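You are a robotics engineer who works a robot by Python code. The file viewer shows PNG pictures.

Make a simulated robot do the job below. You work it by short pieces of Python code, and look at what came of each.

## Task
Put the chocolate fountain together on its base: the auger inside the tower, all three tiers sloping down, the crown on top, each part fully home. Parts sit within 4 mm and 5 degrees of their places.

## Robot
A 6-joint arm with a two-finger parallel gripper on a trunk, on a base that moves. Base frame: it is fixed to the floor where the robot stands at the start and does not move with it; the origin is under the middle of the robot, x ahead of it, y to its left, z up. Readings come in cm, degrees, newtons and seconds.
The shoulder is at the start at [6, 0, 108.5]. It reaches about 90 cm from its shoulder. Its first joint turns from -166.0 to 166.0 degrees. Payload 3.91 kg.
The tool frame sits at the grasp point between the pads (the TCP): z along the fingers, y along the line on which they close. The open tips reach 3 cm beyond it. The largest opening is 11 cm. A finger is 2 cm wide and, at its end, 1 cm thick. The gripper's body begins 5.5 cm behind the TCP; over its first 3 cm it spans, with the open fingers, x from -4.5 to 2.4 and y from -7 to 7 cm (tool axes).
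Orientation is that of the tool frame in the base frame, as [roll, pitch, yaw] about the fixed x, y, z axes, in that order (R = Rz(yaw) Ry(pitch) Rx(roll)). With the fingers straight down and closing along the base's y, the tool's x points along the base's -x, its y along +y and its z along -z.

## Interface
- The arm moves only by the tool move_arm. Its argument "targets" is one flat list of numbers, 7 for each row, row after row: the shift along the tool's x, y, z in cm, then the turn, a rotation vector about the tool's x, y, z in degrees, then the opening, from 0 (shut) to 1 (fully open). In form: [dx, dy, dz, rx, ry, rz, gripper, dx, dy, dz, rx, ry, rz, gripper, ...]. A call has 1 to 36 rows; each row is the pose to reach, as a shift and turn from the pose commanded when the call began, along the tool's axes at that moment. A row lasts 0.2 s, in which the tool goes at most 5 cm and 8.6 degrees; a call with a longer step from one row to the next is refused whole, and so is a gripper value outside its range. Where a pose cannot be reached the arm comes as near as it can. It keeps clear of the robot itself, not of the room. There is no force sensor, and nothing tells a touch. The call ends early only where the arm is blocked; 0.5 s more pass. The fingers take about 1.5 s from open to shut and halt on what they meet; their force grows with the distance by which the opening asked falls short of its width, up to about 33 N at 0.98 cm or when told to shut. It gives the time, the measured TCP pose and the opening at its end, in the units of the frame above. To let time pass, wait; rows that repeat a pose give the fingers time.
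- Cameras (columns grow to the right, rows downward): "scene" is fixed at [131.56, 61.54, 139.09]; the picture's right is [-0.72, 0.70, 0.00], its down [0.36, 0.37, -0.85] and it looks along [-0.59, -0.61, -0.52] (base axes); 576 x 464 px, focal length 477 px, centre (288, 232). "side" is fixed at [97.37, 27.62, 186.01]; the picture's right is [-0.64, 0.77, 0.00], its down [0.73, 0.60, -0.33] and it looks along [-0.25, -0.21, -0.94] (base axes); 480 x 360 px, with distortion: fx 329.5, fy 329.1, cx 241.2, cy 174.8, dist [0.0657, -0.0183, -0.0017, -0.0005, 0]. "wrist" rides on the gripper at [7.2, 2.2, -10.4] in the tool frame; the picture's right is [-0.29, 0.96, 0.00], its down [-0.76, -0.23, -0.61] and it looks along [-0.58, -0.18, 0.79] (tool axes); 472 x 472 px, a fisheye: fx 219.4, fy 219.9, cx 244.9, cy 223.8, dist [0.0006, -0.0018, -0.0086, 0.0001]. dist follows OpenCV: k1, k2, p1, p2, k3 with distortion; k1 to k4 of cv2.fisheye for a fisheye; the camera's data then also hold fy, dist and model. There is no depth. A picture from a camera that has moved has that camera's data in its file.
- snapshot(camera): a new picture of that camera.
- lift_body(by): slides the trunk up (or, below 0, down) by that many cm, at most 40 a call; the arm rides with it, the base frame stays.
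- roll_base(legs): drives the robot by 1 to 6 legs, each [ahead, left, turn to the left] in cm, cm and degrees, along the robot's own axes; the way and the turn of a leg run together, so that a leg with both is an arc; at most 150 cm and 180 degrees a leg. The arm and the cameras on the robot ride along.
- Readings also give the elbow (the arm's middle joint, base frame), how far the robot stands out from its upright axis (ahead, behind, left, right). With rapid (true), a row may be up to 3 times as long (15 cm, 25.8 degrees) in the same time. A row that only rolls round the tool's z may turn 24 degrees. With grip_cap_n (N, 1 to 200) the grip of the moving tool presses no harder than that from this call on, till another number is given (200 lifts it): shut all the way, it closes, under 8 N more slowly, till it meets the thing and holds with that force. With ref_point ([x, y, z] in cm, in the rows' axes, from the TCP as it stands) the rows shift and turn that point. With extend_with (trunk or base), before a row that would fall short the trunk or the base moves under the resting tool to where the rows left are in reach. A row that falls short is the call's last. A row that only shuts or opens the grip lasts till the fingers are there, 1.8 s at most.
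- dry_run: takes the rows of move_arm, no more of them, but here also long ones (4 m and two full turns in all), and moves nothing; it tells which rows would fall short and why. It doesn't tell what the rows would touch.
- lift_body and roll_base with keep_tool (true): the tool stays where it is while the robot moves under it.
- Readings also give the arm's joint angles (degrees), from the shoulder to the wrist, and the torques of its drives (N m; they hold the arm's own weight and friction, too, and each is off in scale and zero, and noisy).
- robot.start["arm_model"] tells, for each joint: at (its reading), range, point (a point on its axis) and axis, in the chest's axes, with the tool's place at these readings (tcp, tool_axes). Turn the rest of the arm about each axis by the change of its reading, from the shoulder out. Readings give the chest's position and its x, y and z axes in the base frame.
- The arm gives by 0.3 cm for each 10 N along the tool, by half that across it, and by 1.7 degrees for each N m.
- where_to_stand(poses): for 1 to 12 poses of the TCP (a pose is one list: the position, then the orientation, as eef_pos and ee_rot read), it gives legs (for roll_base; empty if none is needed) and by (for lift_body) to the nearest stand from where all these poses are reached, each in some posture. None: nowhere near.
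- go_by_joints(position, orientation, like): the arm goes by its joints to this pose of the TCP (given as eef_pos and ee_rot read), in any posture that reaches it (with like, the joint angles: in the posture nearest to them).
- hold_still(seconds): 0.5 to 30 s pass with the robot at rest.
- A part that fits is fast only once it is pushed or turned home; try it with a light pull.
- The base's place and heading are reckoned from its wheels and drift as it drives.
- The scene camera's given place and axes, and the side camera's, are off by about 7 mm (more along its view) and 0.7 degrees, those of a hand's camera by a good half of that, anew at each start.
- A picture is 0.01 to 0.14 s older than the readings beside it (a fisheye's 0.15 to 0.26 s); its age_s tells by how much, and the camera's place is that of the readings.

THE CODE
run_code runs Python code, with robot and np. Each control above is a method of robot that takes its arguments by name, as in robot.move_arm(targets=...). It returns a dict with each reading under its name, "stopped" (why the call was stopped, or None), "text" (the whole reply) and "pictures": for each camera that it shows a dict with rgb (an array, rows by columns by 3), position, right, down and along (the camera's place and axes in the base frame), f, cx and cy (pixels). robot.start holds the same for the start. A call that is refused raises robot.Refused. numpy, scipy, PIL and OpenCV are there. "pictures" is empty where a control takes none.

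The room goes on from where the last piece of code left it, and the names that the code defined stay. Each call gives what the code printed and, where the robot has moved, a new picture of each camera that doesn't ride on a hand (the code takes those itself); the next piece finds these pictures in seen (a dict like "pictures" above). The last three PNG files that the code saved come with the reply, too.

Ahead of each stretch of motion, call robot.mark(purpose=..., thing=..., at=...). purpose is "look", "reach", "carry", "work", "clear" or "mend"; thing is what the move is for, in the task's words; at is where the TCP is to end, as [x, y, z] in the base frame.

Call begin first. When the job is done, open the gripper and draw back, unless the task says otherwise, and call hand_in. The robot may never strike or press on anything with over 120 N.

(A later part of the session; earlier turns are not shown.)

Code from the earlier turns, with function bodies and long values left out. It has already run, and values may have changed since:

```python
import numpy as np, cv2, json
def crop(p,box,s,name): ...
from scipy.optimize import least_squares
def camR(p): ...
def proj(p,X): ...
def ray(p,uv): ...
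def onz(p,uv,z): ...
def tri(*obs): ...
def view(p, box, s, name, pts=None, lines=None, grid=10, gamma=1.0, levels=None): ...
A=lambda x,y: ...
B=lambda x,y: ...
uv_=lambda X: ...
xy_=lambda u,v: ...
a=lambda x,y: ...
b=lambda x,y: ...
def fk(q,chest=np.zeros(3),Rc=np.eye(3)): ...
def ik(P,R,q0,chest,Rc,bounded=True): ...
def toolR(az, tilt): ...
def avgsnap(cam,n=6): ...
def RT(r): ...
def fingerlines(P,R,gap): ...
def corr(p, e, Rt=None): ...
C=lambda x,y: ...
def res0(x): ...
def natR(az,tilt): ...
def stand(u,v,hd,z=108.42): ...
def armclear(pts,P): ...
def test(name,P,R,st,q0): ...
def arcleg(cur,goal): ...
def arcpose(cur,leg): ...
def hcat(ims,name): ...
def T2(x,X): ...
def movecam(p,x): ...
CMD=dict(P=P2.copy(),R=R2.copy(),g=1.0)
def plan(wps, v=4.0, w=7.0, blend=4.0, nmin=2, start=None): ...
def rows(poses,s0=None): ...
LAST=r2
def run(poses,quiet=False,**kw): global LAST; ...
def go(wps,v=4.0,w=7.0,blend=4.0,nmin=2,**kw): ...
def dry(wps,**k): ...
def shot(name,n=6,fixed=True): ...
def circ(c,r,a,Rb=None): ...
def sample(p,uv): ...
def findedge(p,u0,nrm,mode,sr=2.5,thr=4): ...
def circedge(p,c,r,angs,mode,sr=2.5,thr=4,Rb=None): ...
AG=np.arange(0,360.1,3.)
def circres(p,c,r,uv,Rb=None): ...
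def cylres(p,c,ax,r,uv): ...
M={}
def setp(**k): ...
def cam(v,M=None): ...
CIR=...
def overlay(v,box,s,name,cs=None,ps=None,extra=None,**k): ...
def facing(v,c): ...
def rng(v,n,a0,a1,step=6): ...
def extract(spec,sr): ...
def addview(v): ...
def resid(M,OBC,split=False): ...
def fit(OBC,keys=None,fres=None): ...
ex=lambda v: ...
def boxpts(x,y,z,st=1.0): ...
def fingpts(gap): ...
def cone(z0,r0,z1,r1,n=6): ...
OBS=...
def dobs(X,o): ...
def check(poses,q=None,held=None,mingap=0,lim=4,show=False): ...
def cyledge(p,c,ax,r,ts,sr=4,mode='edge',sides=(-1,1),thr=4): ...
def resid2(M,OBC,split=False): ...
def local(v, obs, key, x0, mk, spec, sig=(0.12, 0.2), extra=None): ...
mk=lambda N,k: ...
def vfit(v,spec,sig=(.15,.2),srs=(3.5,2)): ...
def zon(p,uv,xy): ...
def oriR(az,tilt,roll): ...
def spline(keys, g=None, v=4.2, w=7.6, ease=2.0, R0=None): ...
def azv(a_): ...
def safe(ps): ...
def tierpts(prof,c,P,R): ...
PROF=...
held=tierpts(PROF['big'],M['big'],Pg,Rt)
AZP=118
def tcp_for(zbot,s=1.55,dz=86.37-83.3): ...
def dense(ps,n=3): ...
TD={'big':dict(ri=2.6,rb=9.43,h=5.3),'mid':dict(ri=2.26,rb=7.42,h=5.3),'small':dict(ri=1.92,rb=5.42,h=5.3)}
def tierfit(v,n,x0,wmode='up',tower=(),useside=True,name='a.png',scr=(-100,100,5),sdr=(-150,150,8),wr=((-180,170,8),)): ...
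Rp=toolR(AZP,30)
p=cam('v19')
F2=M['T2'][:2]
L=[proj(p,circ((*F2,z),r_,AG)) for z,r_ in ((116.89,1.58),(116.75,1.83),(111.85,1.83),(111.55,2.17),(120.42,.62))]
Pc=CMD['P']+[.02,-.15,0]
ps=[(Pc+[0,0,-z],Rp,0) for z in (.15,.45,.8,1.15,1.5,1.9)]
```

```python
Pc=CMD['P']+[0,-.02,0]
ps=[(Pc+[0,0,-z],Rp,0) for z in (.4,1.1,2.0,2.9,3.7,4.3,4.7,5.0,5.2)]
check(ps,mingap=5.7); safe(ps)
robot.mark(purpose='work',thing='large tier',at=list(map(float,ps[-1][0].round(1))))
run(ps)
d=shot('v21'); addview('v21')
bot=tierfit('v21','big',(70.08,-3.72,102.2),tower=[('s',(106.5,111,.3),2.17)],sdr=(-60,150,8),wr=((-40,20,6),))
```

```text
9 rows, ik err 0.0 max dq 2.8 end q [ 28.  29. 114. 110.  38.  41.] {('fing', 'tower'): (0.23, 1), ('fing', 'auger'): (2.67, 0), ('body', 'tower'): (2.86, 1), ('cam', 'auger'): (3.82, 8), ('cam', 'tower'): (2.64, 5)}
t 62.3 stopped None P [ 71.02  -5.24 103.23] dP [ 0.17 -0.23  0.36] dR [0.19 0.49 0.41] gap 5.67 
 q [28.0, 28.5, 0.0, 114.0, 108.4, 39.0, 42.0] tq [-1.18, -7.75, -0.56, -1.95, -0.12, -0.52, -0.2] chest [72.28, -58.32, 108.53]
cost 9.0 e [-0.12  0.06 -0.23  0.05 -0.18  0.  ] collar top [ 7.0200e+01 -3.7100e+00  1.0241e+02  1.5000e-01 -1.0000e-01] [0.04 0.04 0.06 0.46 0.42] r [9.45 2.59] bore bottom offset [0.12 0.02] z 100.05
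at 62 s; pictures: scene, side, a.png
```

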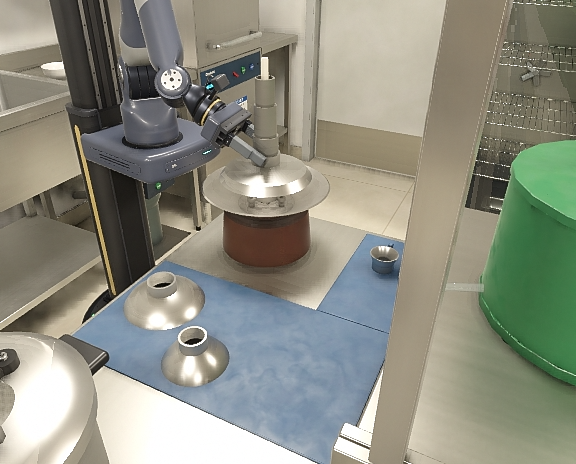

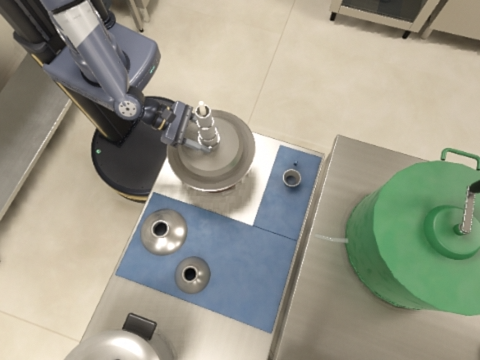

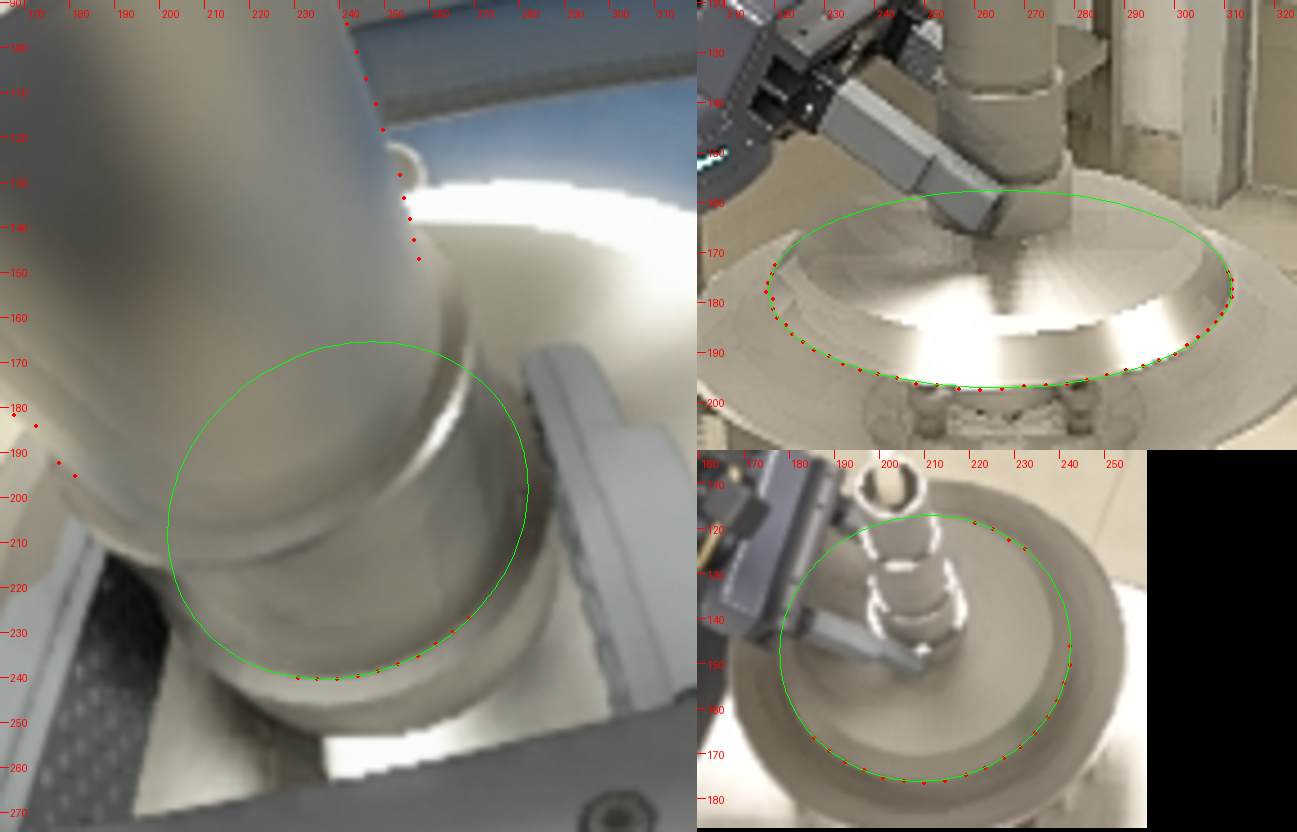

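```python
def place_obs(n,ztop):
    dz=ztop-85.66; base={'big':[(80.3,81.6,9.5)]+cone(81.6,8.5,83.65,3)+[(83.65,85.66,2.97)],'mid':cone(80.3,7.7,82.4,5.6,3)+cone(82.4,5.6,83.65,2.7,4)+[(83.65,85.66,2.63)],'small':cone(80.3,5.6,83.65,2.4)+[(83.65,85.7,2.29)]}[n]
    OBS[n+'_on']=(M['F'],[(a_+dz,b_+dz,r_) for a_,b_,r_ in base])
place_obs('big',102.4)
Pc=CMD['P']+[0,0,.45]
rel=[(Pc,Rp,0.0),(Pc,Rp,.72)]
AZM=100; Ppre=np.r_[M['mid'][:2],86.3+3.5]-azv(AZM)*6.5
ps=spline([(*Pc,AZP,30,180,.72),(*(Pc-azv(AZP)*6.5+[0,0,2.5]),AZP,30,180,.72),(83,-14.5,104.5,112,30,180,.72),(94.5,-11,97,104,30,180,.75),(*Ppre,AZM,30,180,.75)],v=3.4)
robot.mark(purpose='clear',thing='large tier',at=list(map(float,Pc.round(1))))
run(rel)
check(dense(ps,2)); safe(ps)
```

```text
t 63.2 stopped None P [ 71.    -5.2  103.28] dP [ 0.15 -0.19 -0.04] dR [ 0.47 -0.03  0.17] gap 7.88 
 q [27.9, 28.4, 0.0, 114.2, 109.0, 39.0, 41.1] tq [-0.64, -13.16, -0.46, -4.11, 0.59, 0.68, -0.03] chest [72.28, -58.26, 108.5]
28 rows, ik err 0.0 max dq 3.3 end q [ 61.  56.  97. 104.  49.  31.] {('fing', 'tower'): (1.27, 2), ('fing', 'big_on'): (0.89, 2), ('body', 'tower'): (3.22, 0), ('body', 'big_on'): (3.77, 0), ('cam', 'tower'): (3.01, 0), ('fing', 'mid'): (3.84, 27)}
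at 63 s; pictures: scene, side
```

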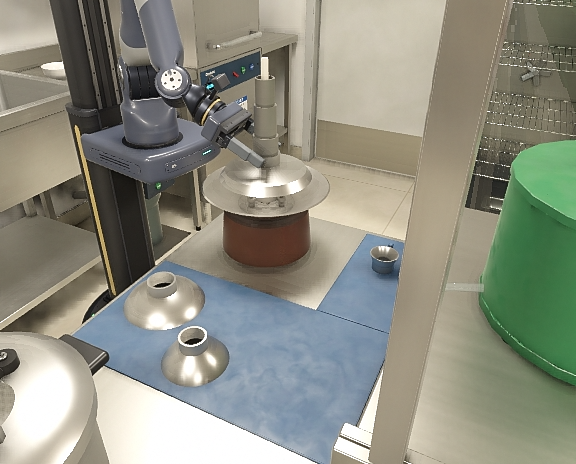

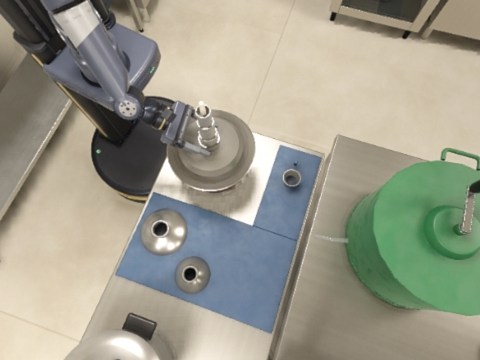

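```python
robot.mark(purpose='reach',thing='middle tier',at=list(map(float,Ppre.round(1))))
run(ps)
d=shot('v22'); addview('v22')
p=cam('v22'); c=M['mid']
L=[proj(p,circ(c[:3],r_,AG)) for r_ in (2.26,2.63)]+[proj(p,circ((c[0],c[1],83.65),2.63,AG)),proj(p,circ((c[0],c[1],83.3),2.26,AG)),proj(p,circ(*CIR['midb'](M),AG)),proj(p,circ(*CIR['small'](M),AG))]
i1=view(p,(150,50,340,280),4.2,None,lines=L,grid=10); i2=view(p,(200,135,290,220),6,None,grid=10); hcat([i1,i2],'a.png')
p=cam('v22.sc')
view(p,(205,40,330,225),6,'b.png',lines=[proj(p,circ((*M['F'],97.1),9.45,AG)),proj(p,circ((*M['F'],102.4),2.97,AG))])
```

```text
t 66.5 stopped None P [98.64 -7.23 89.69] dP [ 0.27 -0.22 -0.11] dR [0.06 0.21 0.15] gap 8.28 
 q [60.8, 56.3, 0.0, 96.3, 103.7, 49.2, 31.2] tq [-0.83, -18.86, -0.52, -2.61, 0.61, 0.78, -0.05] chest [72.28, -58.29, 108.5]
at 66 s; pictures: scene, side, a.png, b.png
```

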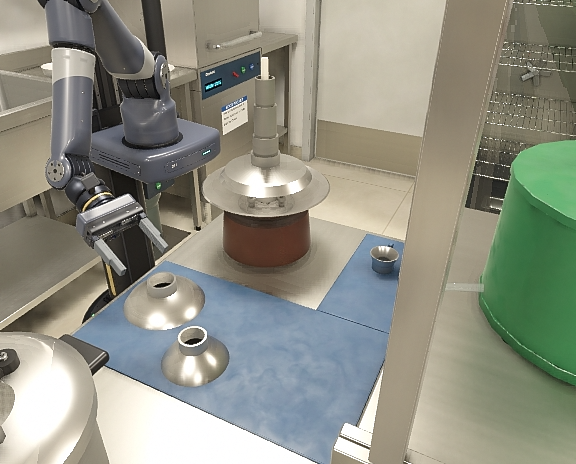

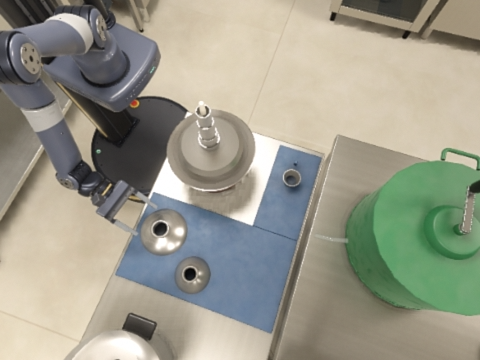

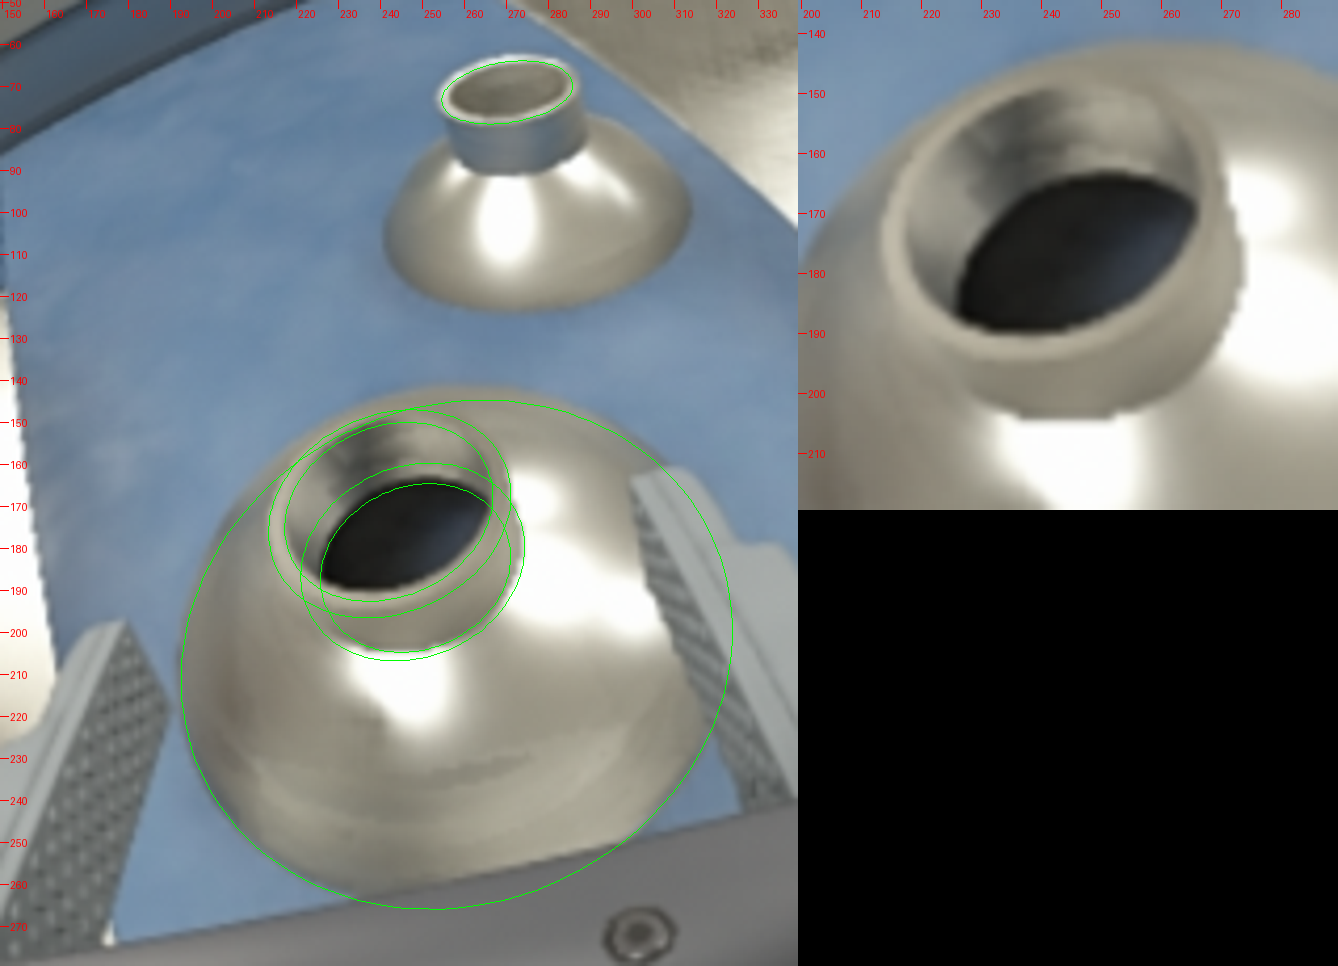

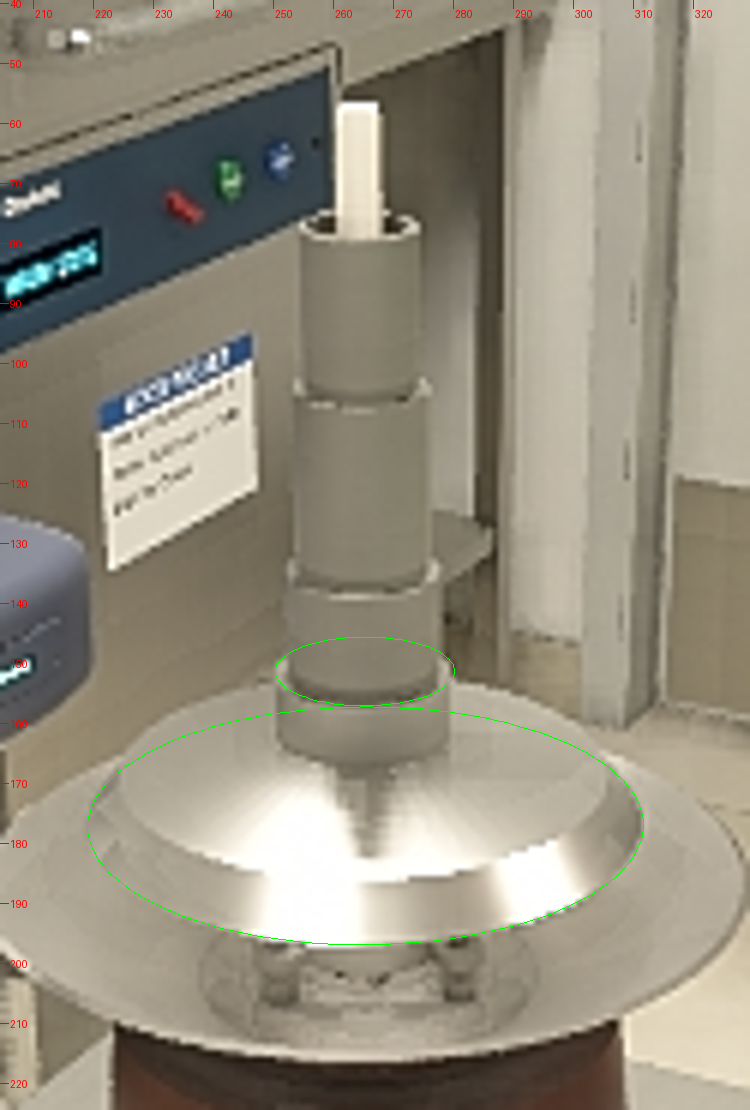

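```python
Rt=toolR(AZM,30)
Pg=np.r_[M['mid'][:2],86.27]-azv(AZM)*1.5+np.array([-.18,.28,.15])
ps=plan([(Pg,Rt,.62)],v=1.8); check(ps)
ps+=[(Pg,Rt,.62),(Pg,Rt,0.0)]; safe(ps)
robot.mark(purpose='reach',thing='middle tier',at=list(map(float,Pg.round(1))))
run(ps)
d=shot('v23'); addview('v23')
p=cam('v23'); c=M['mid']
L=[proj(p,circ(c[:3],r_,AG)) for r_ in (2.26,2.63)]+[proj(p,circ((c[0],c[1],83.3),2.26,AG))]+[proj(p,circ(*CIR['midb'](M),AG)),proj(p,circ(*CIR['small'](M),AG))]
i1=view(p,(150,60,350,290),4,None,lines=L,grid=10)
i2=overlay('v23.sc',(100,230,215,340),5,None,cs=['mid','midb'],ps=[]); hcat([i1,i2],'a.png')
Pg=CMD['P'].copy(); held=tierpts(PROF['mid'],M['mid'],RT(LAST)[0],Rt); OBS.pop('mid')
relM=Rt.T@(np.r_[M['mid'][:2],83.3]-RT(LAST)[0]); print(relM, Rt@relM)
```

```text
6 rows, ik err 0.0 max dq 2.0 end q [ 55.  63.  89. 109.  46.  31.] {('fing', 'mid'): (0.35, 5), ('fing', 'table'): (3.85, 5)}
t 69.1 stopped None P [97.56 -1.67 86.49] dP [0.24 0.14 0.07] dR [0.18 0.13 0.17] gap 5.05 
 q [54.8, 63.0, 0.0, 88.5, 109.0, 46.2, 31.4] tq [-0.68, -18.43, -0.7, -2.03, 0.22, 0.49, -0.01] chest [72.28, -58.28, 108.51]
[-2.2131369  -0.12660015  2.54673444] [-0.31551065  1.06028859 -3.19      ]
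at 69 s; pictures: scene, side, a.png
```

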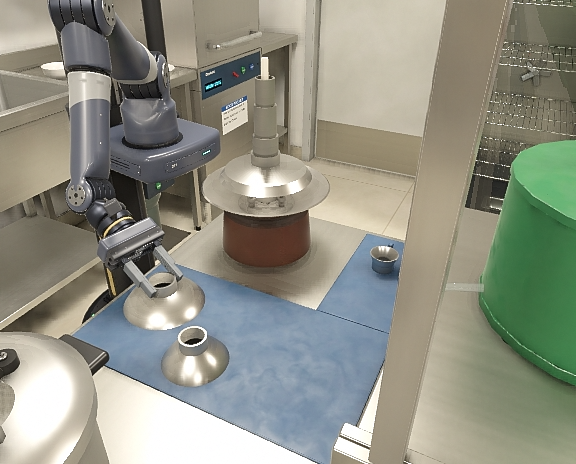

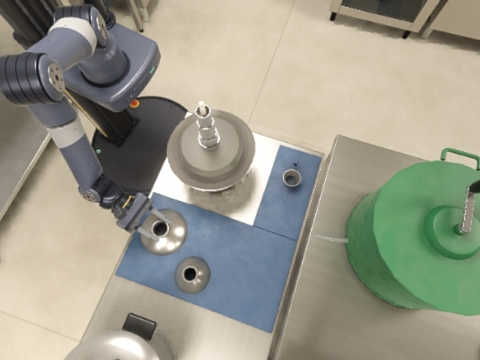

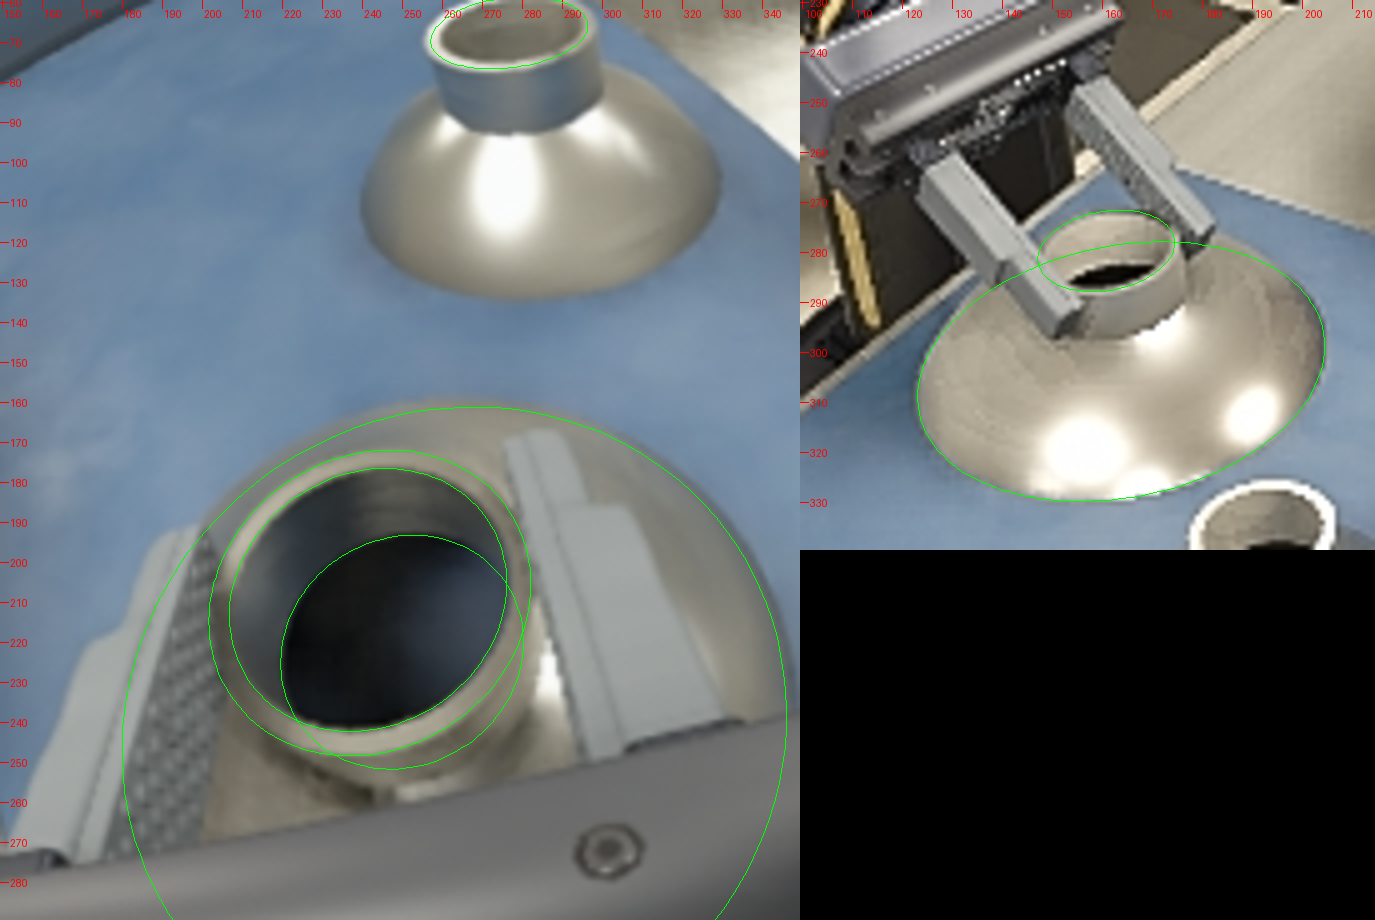

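```python
Ph=np.r_[M['T2'][:2],117.9+3.22]-azv(AZP)*1.12+[-.03,.34,0]
keys=[(*Pg,AZM,30,180,0),(*(Pg+[0,-.2,5]),AZM+.5,30,180,0),(93.5,-3,112,106,30,180,0),(83,-4,128.4,113,30,180,0),(Ph[0]+1.6,Ph[1]+.1,129.4,AZP,30,180,0),(Ph[0],Ph[1],127,AZP,30,180,0),(*Ph,AZP,30,180,0)]
ps=spline(keys,v=3.4,ease=2.5); check(dense(ps)[:-8],held=held,mingap=5.05); check(ps,held=held,mingap=5.05); safe(ps)
robot.mark(purpose='carry',thing='middle tier',at=list(map(float,Ph.round(1))))
run(ps)
d=shot('v24'); addview('v24')
bot=tierfit('v24','mid',(70.08,-3.72,120.2),tower=[('c',120.42,.6,(-180,170,20),'down')],sdr=(-60,150,8),wr=((110,250,6),(-50,20,6)))
```

```text
58 rows, ik err 0.0 max dq 2.3 end q [ 27.   6.  94.  56.  44. 108.] {('held', 'small'): (3.74, 0), ('held', 'table'): (0.3, 0), ('held', 'auger'): (2.19, 48), ('fing', 'auger'): (3.61, 57)}
22 rows, ik err 0.0 max dq 7.3 end q [ 27.   9. 100.  65.  39.  97.] {('held', 'small'): (3.76, 0), ('held', 'table'): (0.75, 0), ('held', 'auger'): (1.24, 19), ('fing', 'auger'): (1.69, 21), ('held', 'tower'): (0.98, 21), ('fing', 'tower'): (2.0, 21)}
t 74.0 stopped None P [ 70.6   -4.55 121.09] dP [ 0.02 -0.18 -0.03] dR [-0.02  0.04  0.09] gap 5.05 
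 q [26.9, 8.4, 0.0, 100.2, 65.2, 39.6, 96.8] tq [-0.15, -10.35, -0.46, -8.42, 0.97, -0.06, -0.05] chest [72.28, -58.34, 108.48]
cost 21.3 e [ 0.08 -0.12  0.21 -0.01 -0.02  0.  ] collar top [ 7.0090e+01 -3.4700e+00  1.2026e+02 -6.3000e-01 -1.0000e-02] [0.03 0.02 0.04 0.42 0.37] r [7.44 2.28] bore bottom offset [0.01 0.23] z 117.9
at 74 s; pictures: scene, side, a.png
```

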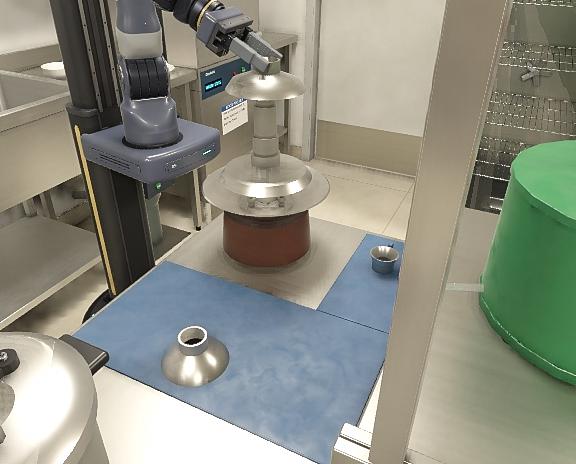

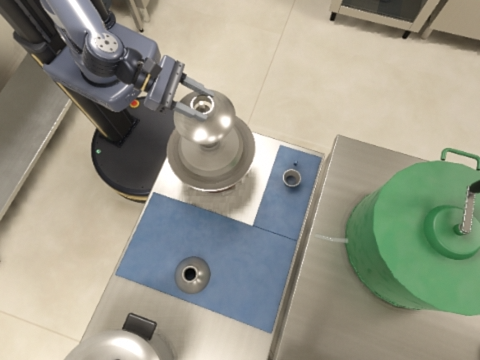

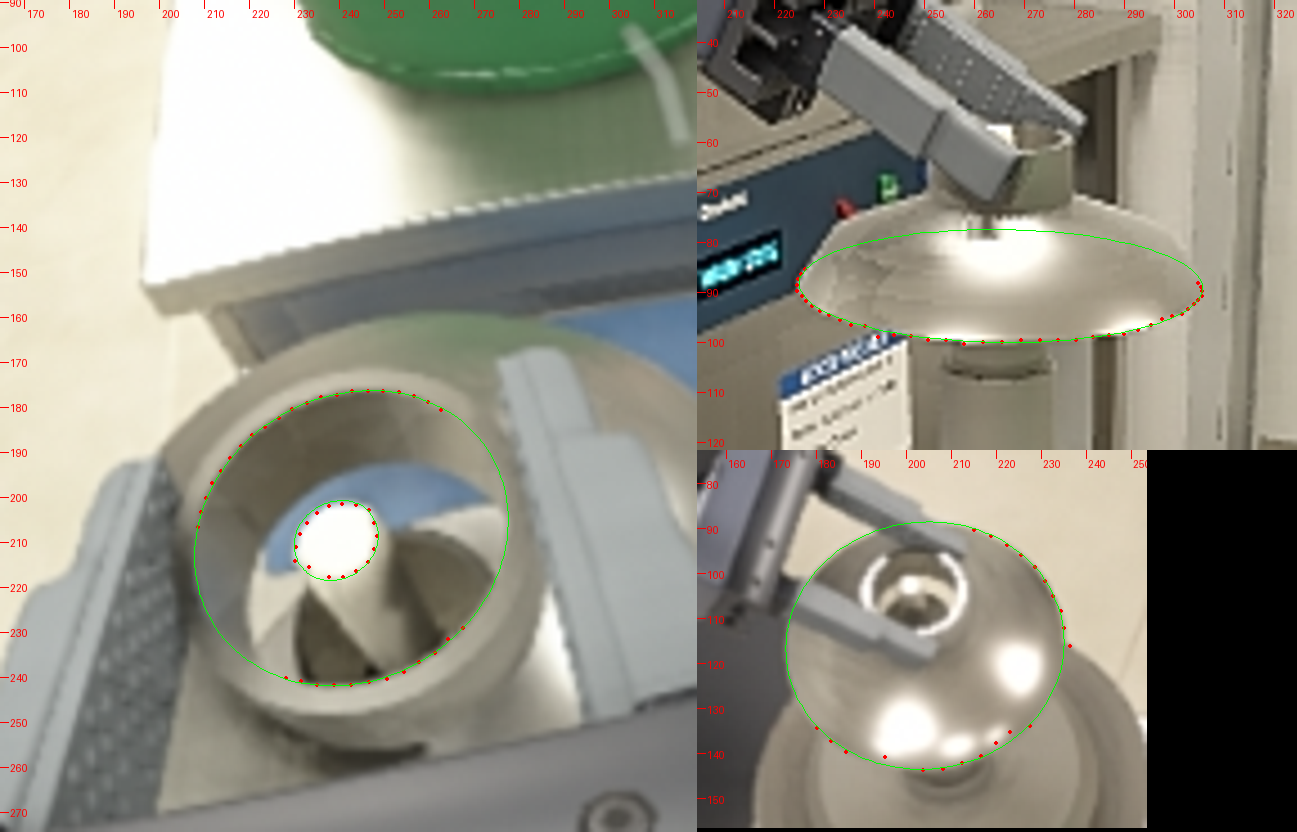

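```python
Pc=CMD['P']+[0,-.25,0]
ps=[(Pc+[0,0,-z],Rp,0) for z in (.3,1.0,2.1,3.3,4.3,4.95,5.2)]; safe(ps)
robot.mark(purpose='carry',thing='middle tier',at=list(map(float,(Pc+[0,0,-11.9]).round(1))))
run(ps)
d=shot('v25'); addview('v25')
TWR=[('c',116.89,1.58,(30,140,8),'up'),('c',116.89,1.58,(-140,-30,8),'up'),('c',116.89,1.58,(-30,30,8),'up')]
bot=tierfit('v25','mid',(70.08,-3.72,115.05),tower=TWR,sdr=(-60,150,8),wr=((-70,60,6),))
```

```text
t 75.7 stopped None P [ 70.78  -4.66 115.84] dP [ 0.2  -0.04 -0.08] dR [-0.02  0.04  0.09] gap 5.05 
 q [27.2, 12.2, 0.0, 105.9, 76.6, 36.8, 82.2] tq [-0.33, -10.4, -0.56, -7.9, 0.86, 0.24, 0.05] chest [72.28, -58.33, 108.48]
cost 27.1 e [-0.11 -0.04 -0.06 -0.02 -0.01  0.02] collar top [ 70.04  -3.79 115.16  -1.87   0.21] [0.03 0.03 0.   0.51 0.46] r [7.36 2.23] bore bottom offset [-0.05 -0.15] z 112.8
at 76 s; pictures: scene, side, a.png
```

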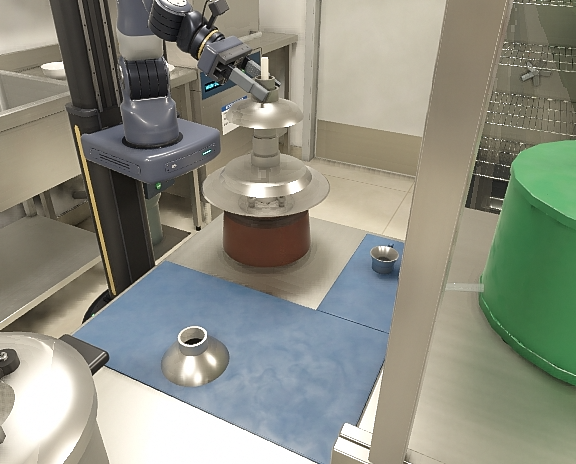

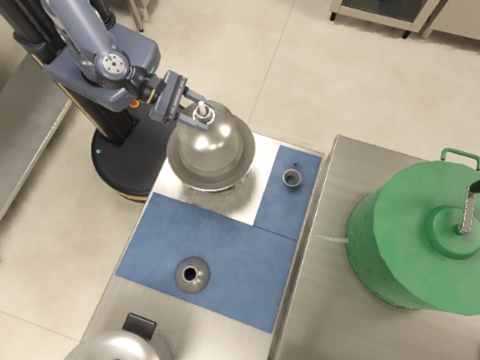

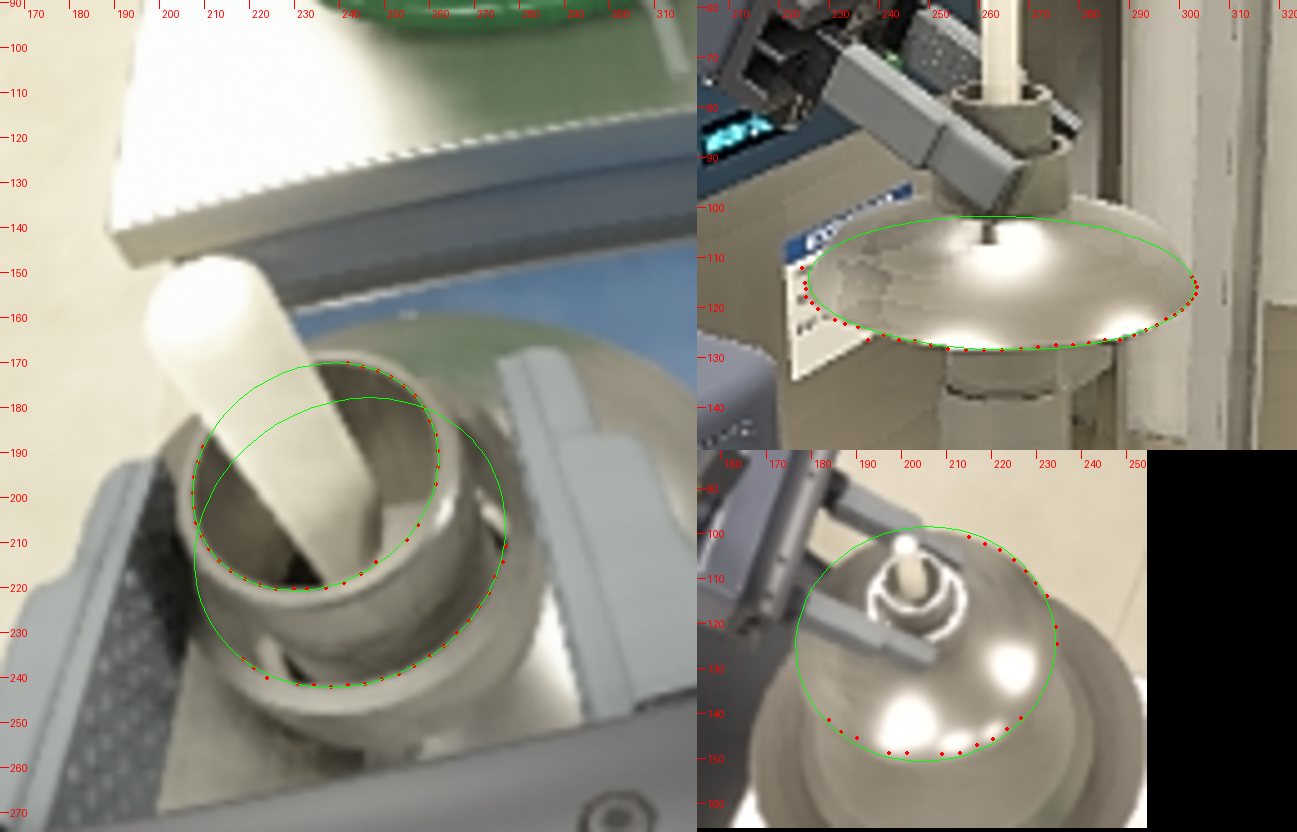

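```python
def inhand(v,X): p=cam(v); return camR(p)@(np.array(X)-p['position'])
def outhand(v,c): p=cam(v); return camR(p).T@c+p['position']
def collar_in_cam(v,n,x0):
    ri=TD[n]['ri']; p=cam(v); c=np.array(x0,float)
    for sr in (3,1.5):
        uv=np.vstack([circedge(p,c,ri,facing(v,c)+np.arange(*a_),'up',sr,2.5) for a_ in ((100,260,6),(-70,70,6))])
        s=least_squares(lambda x:np.r_[circres(p,x,ri,uv)/.6,(x[2]-x0[2])/.08],c,loss='soft_l1'); c=s.x
    print('collar',c.round(2),len(uv)); return inhand(v,c)
def towerpose(v,extra=()):
    M['e_'+v]=np.zeros(6)
    for sr in (4,1.8):
        uv=np.vstack([circedge(cam(v),M['T2'],1.58,facing(v,M['F'])+np.arange(*a_),'up',sr,3) for a_ in ((-135,-25,6),(-25,25,6),(25,165,6))])
        fit(None,['e_'+v],lambda N,_:np.r_[N['e_'+v]/np.array([.15]*3+[.2]*3),circres(cam(v,N),M['T2'],1.58,uv)/.7])
    print('e',M['e_'+v].round(2),len(uv))
cM=collar_in_cam('v23','mid',M['mid'][:3]); cM2=collar_in_cam('v24','mid',(70.09,-3.47,120.26)); print(cM.round(2),cM2.round(2))
towerpose('v25')
for c_ in (cM,cM2): X=outhand('v25',c_); print((X[:2]-M['T2'][:2]).round(2),X[2].round(2))
p=cam('v25.sc'); print('axis in scene',proj(p,(*M['T2'][:2],109.8)))
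row=np.asarray(p['rgb'])[113:118].mean((0,2)); print(row[220:230].round(0),row[299:308].round(0))
```

```text
collar [97.31 -0.6  85.67] 48
collar [ 70.1   -3.49 120.3 ] 39
[-0.24 -1.04 13.67] [-0.23 -1.05 13.7 ]
e [-0.1  -0.04 -0.07 -0.03  0.01  0.02] 46
[-0.07 -0.  ] 115.1
[-0.08  0.02] 115.08
axis in scene [[265.09072299 114.91696875]]
[ 99. 109. 238. 209. 197. 187. 160. 163. 162. 164.] [150. 150. 151. 150. 154. 163. 161. 161. 161.]
at 76 s; pictures: none, as the robot has not moved
```

```python
Pc=CMD['P']+[.04,.02,0]
run([(Pc+[0,0,-z],Rp,0) for z in (.2,.55,.9,1.25,1.6,2.0)])
d=shot('v26'); addview('v26')
towerpose('v26'); X=outhand('v26',cM2); print((X[:2]-M['T2'][:2]).round(2),X[2].round(2))
p=cam('v26'); i1=view(p,(165,90,320,275),4.5,None,lines=[proj(p,circ(X,2.26,AG)),proj(p,circ(M['T2'],1.58,AG))])
i2=view(cam('v26.sc'),(205,40,330,225),4.5,None); hcat([i1,i2],'a.png')
```

```text
t 77.2 stopped None P [ 70.72  -4.77 113.92] dP [ 0.1  -0.17  0.  ] dR [-0.14  0.04 -0.03] gap 5.04 
 q [27.3, 14.3, 0.0, 107.6, 81.7, 36.1, 75.9] tq [-0.44, -10.91, -0.43, -7.6, 0.83, 0.35, 0.01] chest [72.29, -58.33, 108.48]
e [-0.13 -0.    0.02  0.01  0.01  0.01] 49
[-0.09  0.06] 113.09
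at 77 s; pictures: scene, side, a.png
```

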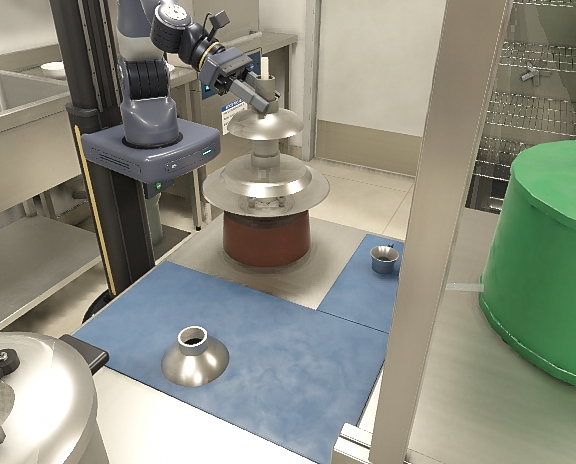

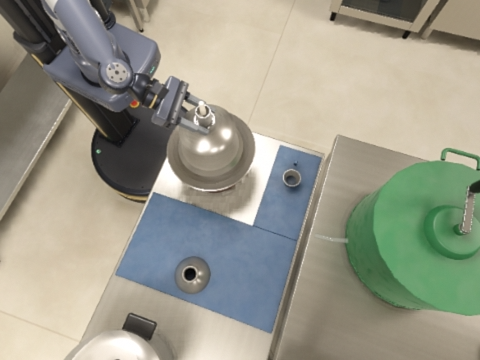

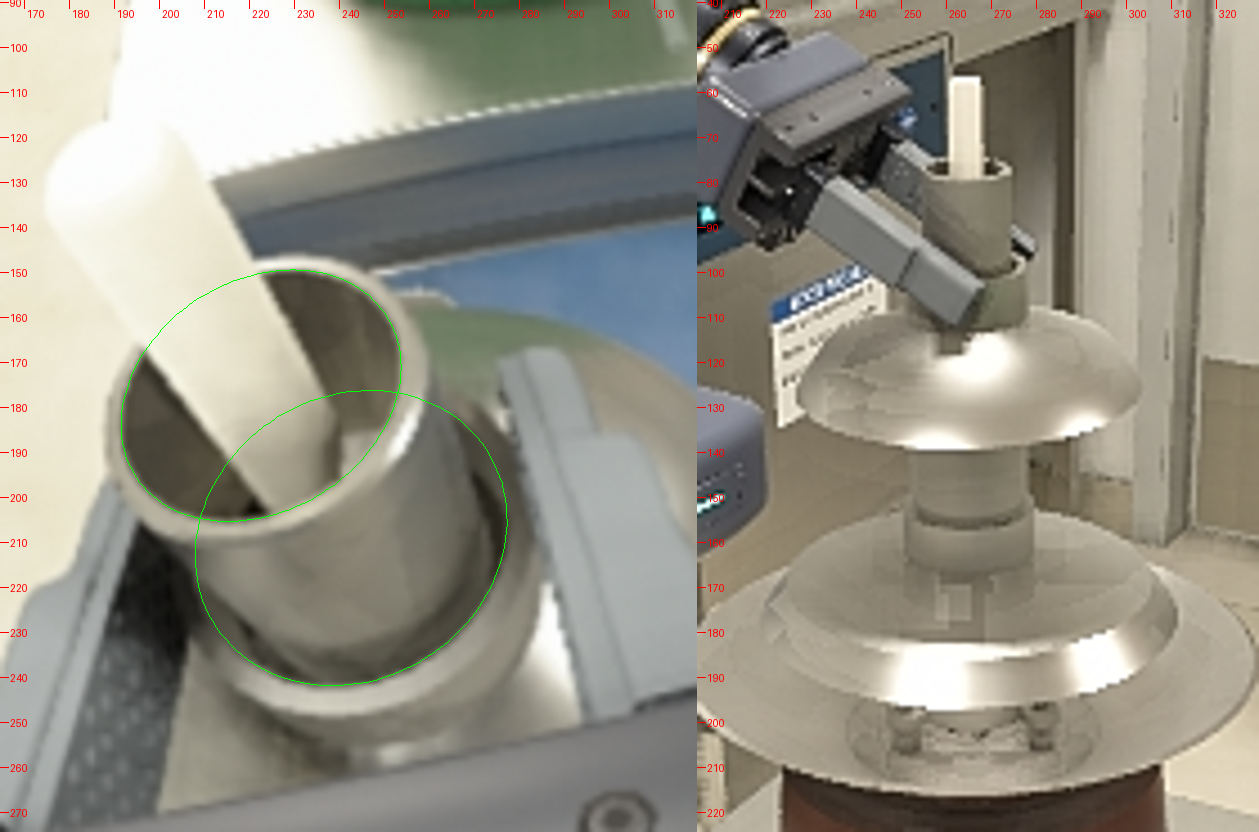

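```python
for nm,uv,r_ in (('ts1',(265.2,167.8),2.62),('ts2',(265,137.7),2.3),('ts3',(264.7,106.3),1.97)):
    fa=facing('sc',M['F']); print(nm,zon(cam('sc'),uv,circ((*M['F'],0),r_,fa)[0][:2])[2])
Pc=CMD['P']+[.04,-.06,0]
ps=[(Pc+[0,0,-z],Rp,0) for z in (.4,1.1,2.0,2.9,3.6,4.2,4.6,4.85,5.05)]
check(ps,mingap=5.05); safe(ps)
robot.mark(purpose='work',thing='middle tier',at=list(map(float,ps[-1][0].round(1))))
run(ps)
d=shot('v27'); addview('v27')
towerpose('v27'); X=outhand('v27',cM2); print((X[:2]-M['T2'][:2]).round(2),X[2].round(2))
bot=tierfit('v27','mid',(70.08,-3.72,108.35),tower=[('s',(112.4,116.6,.3),1.83)],sdr=(-60,150,8),wr=((-40,20,6),))
```

```text
ts1 100.0
ts2 106.1
ts3 112.07
9 rows, ik err 0.0 max dq 2.9 end q [ 27.  21. 111.  95.  36.  59.] {('fing', 'tower'): (0.26, 1), ('fing', 'auger'): (1.75, 0), ('body', 'tower'): (2.76, 2), ('body', 'auger'): (3.93, 0), ('cam', 'auger'): (3.54, 8)}
t 79.2 stopped None P [ 70.72  -4.89 109.19] dP [ 0.06 -0.23  0.32] dR [ 0.2   0.27 -0.04] gap 4.99 
 q [27.3, 20.1, 0.0, 111.0, 95.0, 36.0, 59.7] tq [0.74, -5.39, -0.58, -1.18, -0.53, -0.66, -0.09] chest [72.27, -58.39, 108.51]
e [-0.08  0.11 -0.14 -0.03  0.   -0.  ] 49
[-0.03  0.12] 108.15
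cost 22.5 e [-0.1   0.11 -0.06 -0.03 -0.01 -0.  ] collar top [ 70.1   -3.65 108.36   0.77   0.8 ] [0.05 0.04 0.05 0.63 0.47] r [7.41 2.24] bore bottom offset [-0.01  0.1 ] z 106.0
at 79 s; pictures: scene, side, a.png
```

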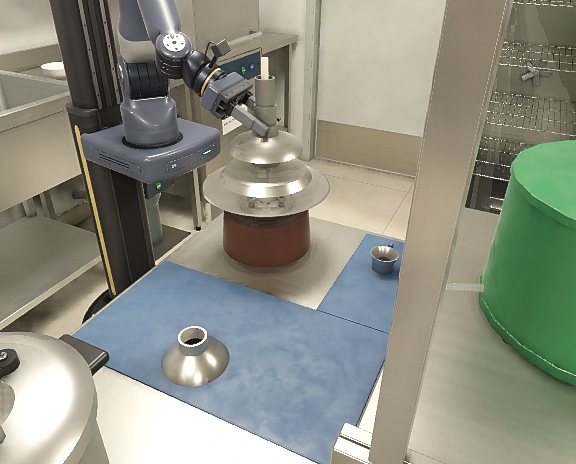

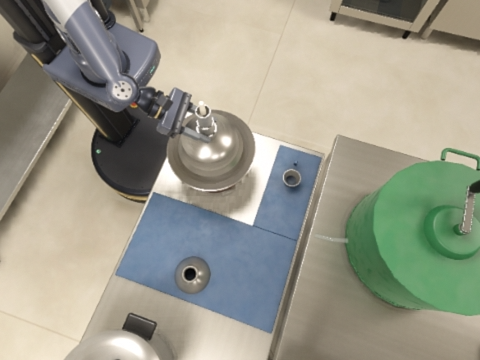

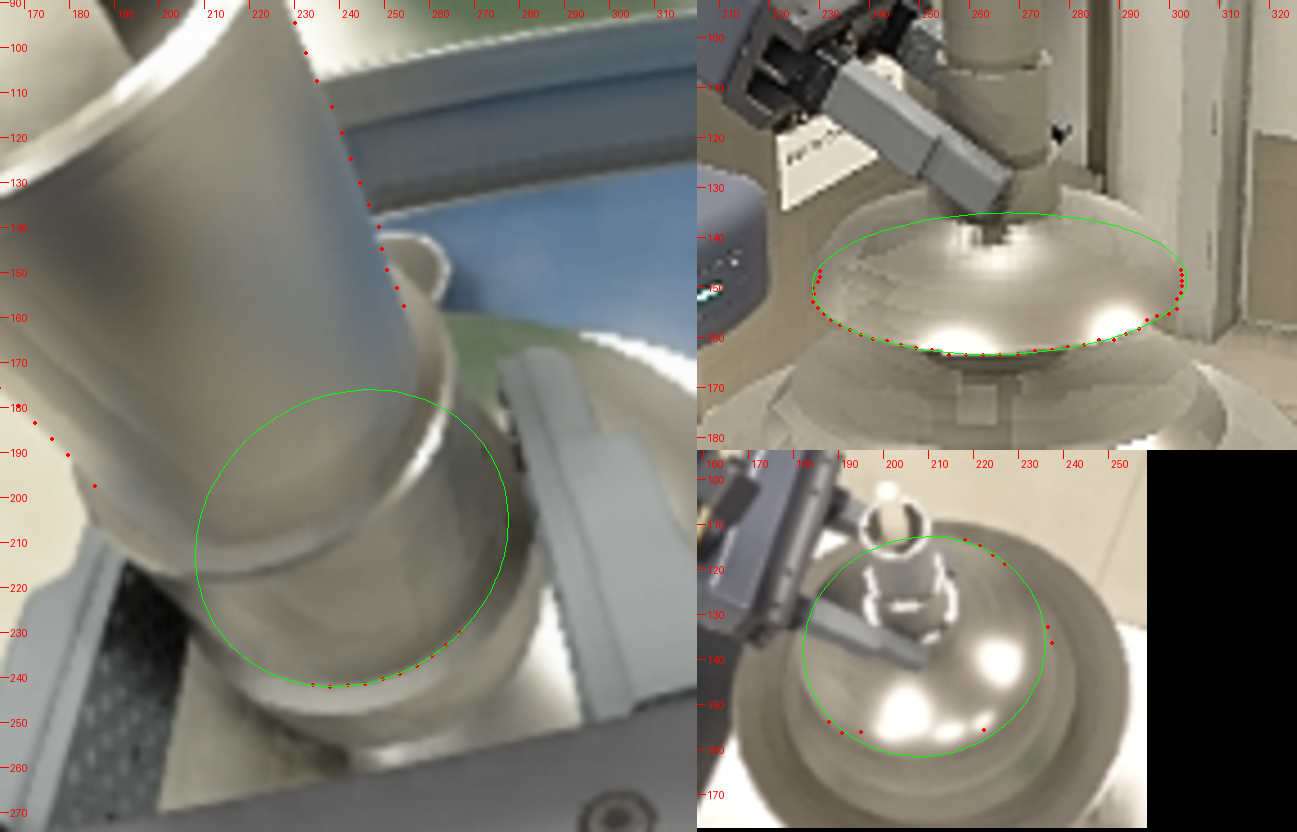

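```python
place_obs('mid',108.36); OBS['handle']=(np.array([119.,16.]),[(88,97,6.5)])
Pc=CMD['P']+[0,0,.4]
AZS=100; Ppre=np.r_[M['small'][:2],86.3+3.5]-azv(AZS)*6.5
ps=spline([(*Pc,AZP,30,180,.66),(*(Pc-azv(AZP)*6.3+[0,0,2.2]),AZP,30,180,.66),(83,-11,109.5,112,30,180,.66),(96,-1,99.5,104,30,180,.68),(*Ppre,AZS,30,180,.68)],v=3.5)
check(ps)
robot.mark(purpose='clear',thing='middle tier',at=list(map(float,Pc.round(1))))
run([(Pc,Rp,0.0),(Pc,Rp,.66)])
safe(ps)
robot.mark(purpose='reach',thing='small tier',at=list(map(float,Ppre.round(1))))
run(ps)
d=shot('v28'); addview('v28')
p=cam('v28'); c=M['small']
L=[proj(p,circ(c[:3],r_,AG)) for r_ in (1.92,2.29)]+[proj(p,circ((c[0],c[1],83.65),2.29,AG)),proj(p,circ((c[0],c[1],83.3),1.92,AG)),proj(p,circ(*CIR['smallb'](M),AG))]
i1=view(p,(170,110,320,280),5,None,lines=L,grid=10)
p=cam('v28.sc')
i2=view(p,(205,40,330,225),4.8,None,lines=[proj(p,circ((*M['F'],103.06),7.42,AG))]); hcat([i1,i2],'a.png')
```

```text
17 rows, ik err 0.0 max dq 6.2 end q [51. 68. 64. 92. 40. 59.] {('fing', 'tower'): (1.14, 1), ('fing', 'auger'): (2.56, 1), ('fing', 'mid_on'): (0.87, 0), ('body', 'tower'): (3.51, 0), ('fing', 'small'): (3.89, 16)}
t 80.1 stopped None P [ 70.77  -4.91 109.17] dP [ 0.11 -0.25 -0.1 ] dR [ 0.07 -0.13 -0.26] gap 7.33 
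 q [27.3, 19.9, 0.0, 111.0, 94.0, 35.6, 60.6] tq [-0.78, -11.61, -0.51, -5.96, 0.54, 0.42, 0.07] chest [72.29, -58.34, 108.48]
t 84.3 stopped None P [101.98   8.98  89.74] dP [ 0.28 -0.   -0.06] dR [0.16 0.23 0.15] gap 7.52 
 q [50.8, 68.1, 0.0, 64.4, 92.2, 40.1, 58.4] tq [-0.53, -23.48, -0.6, -5.37, 0.72, 0.48, -0.02] chest [72.32, -58.27, 108.58]
at 84 s; pictures: scene, side, a.png
```

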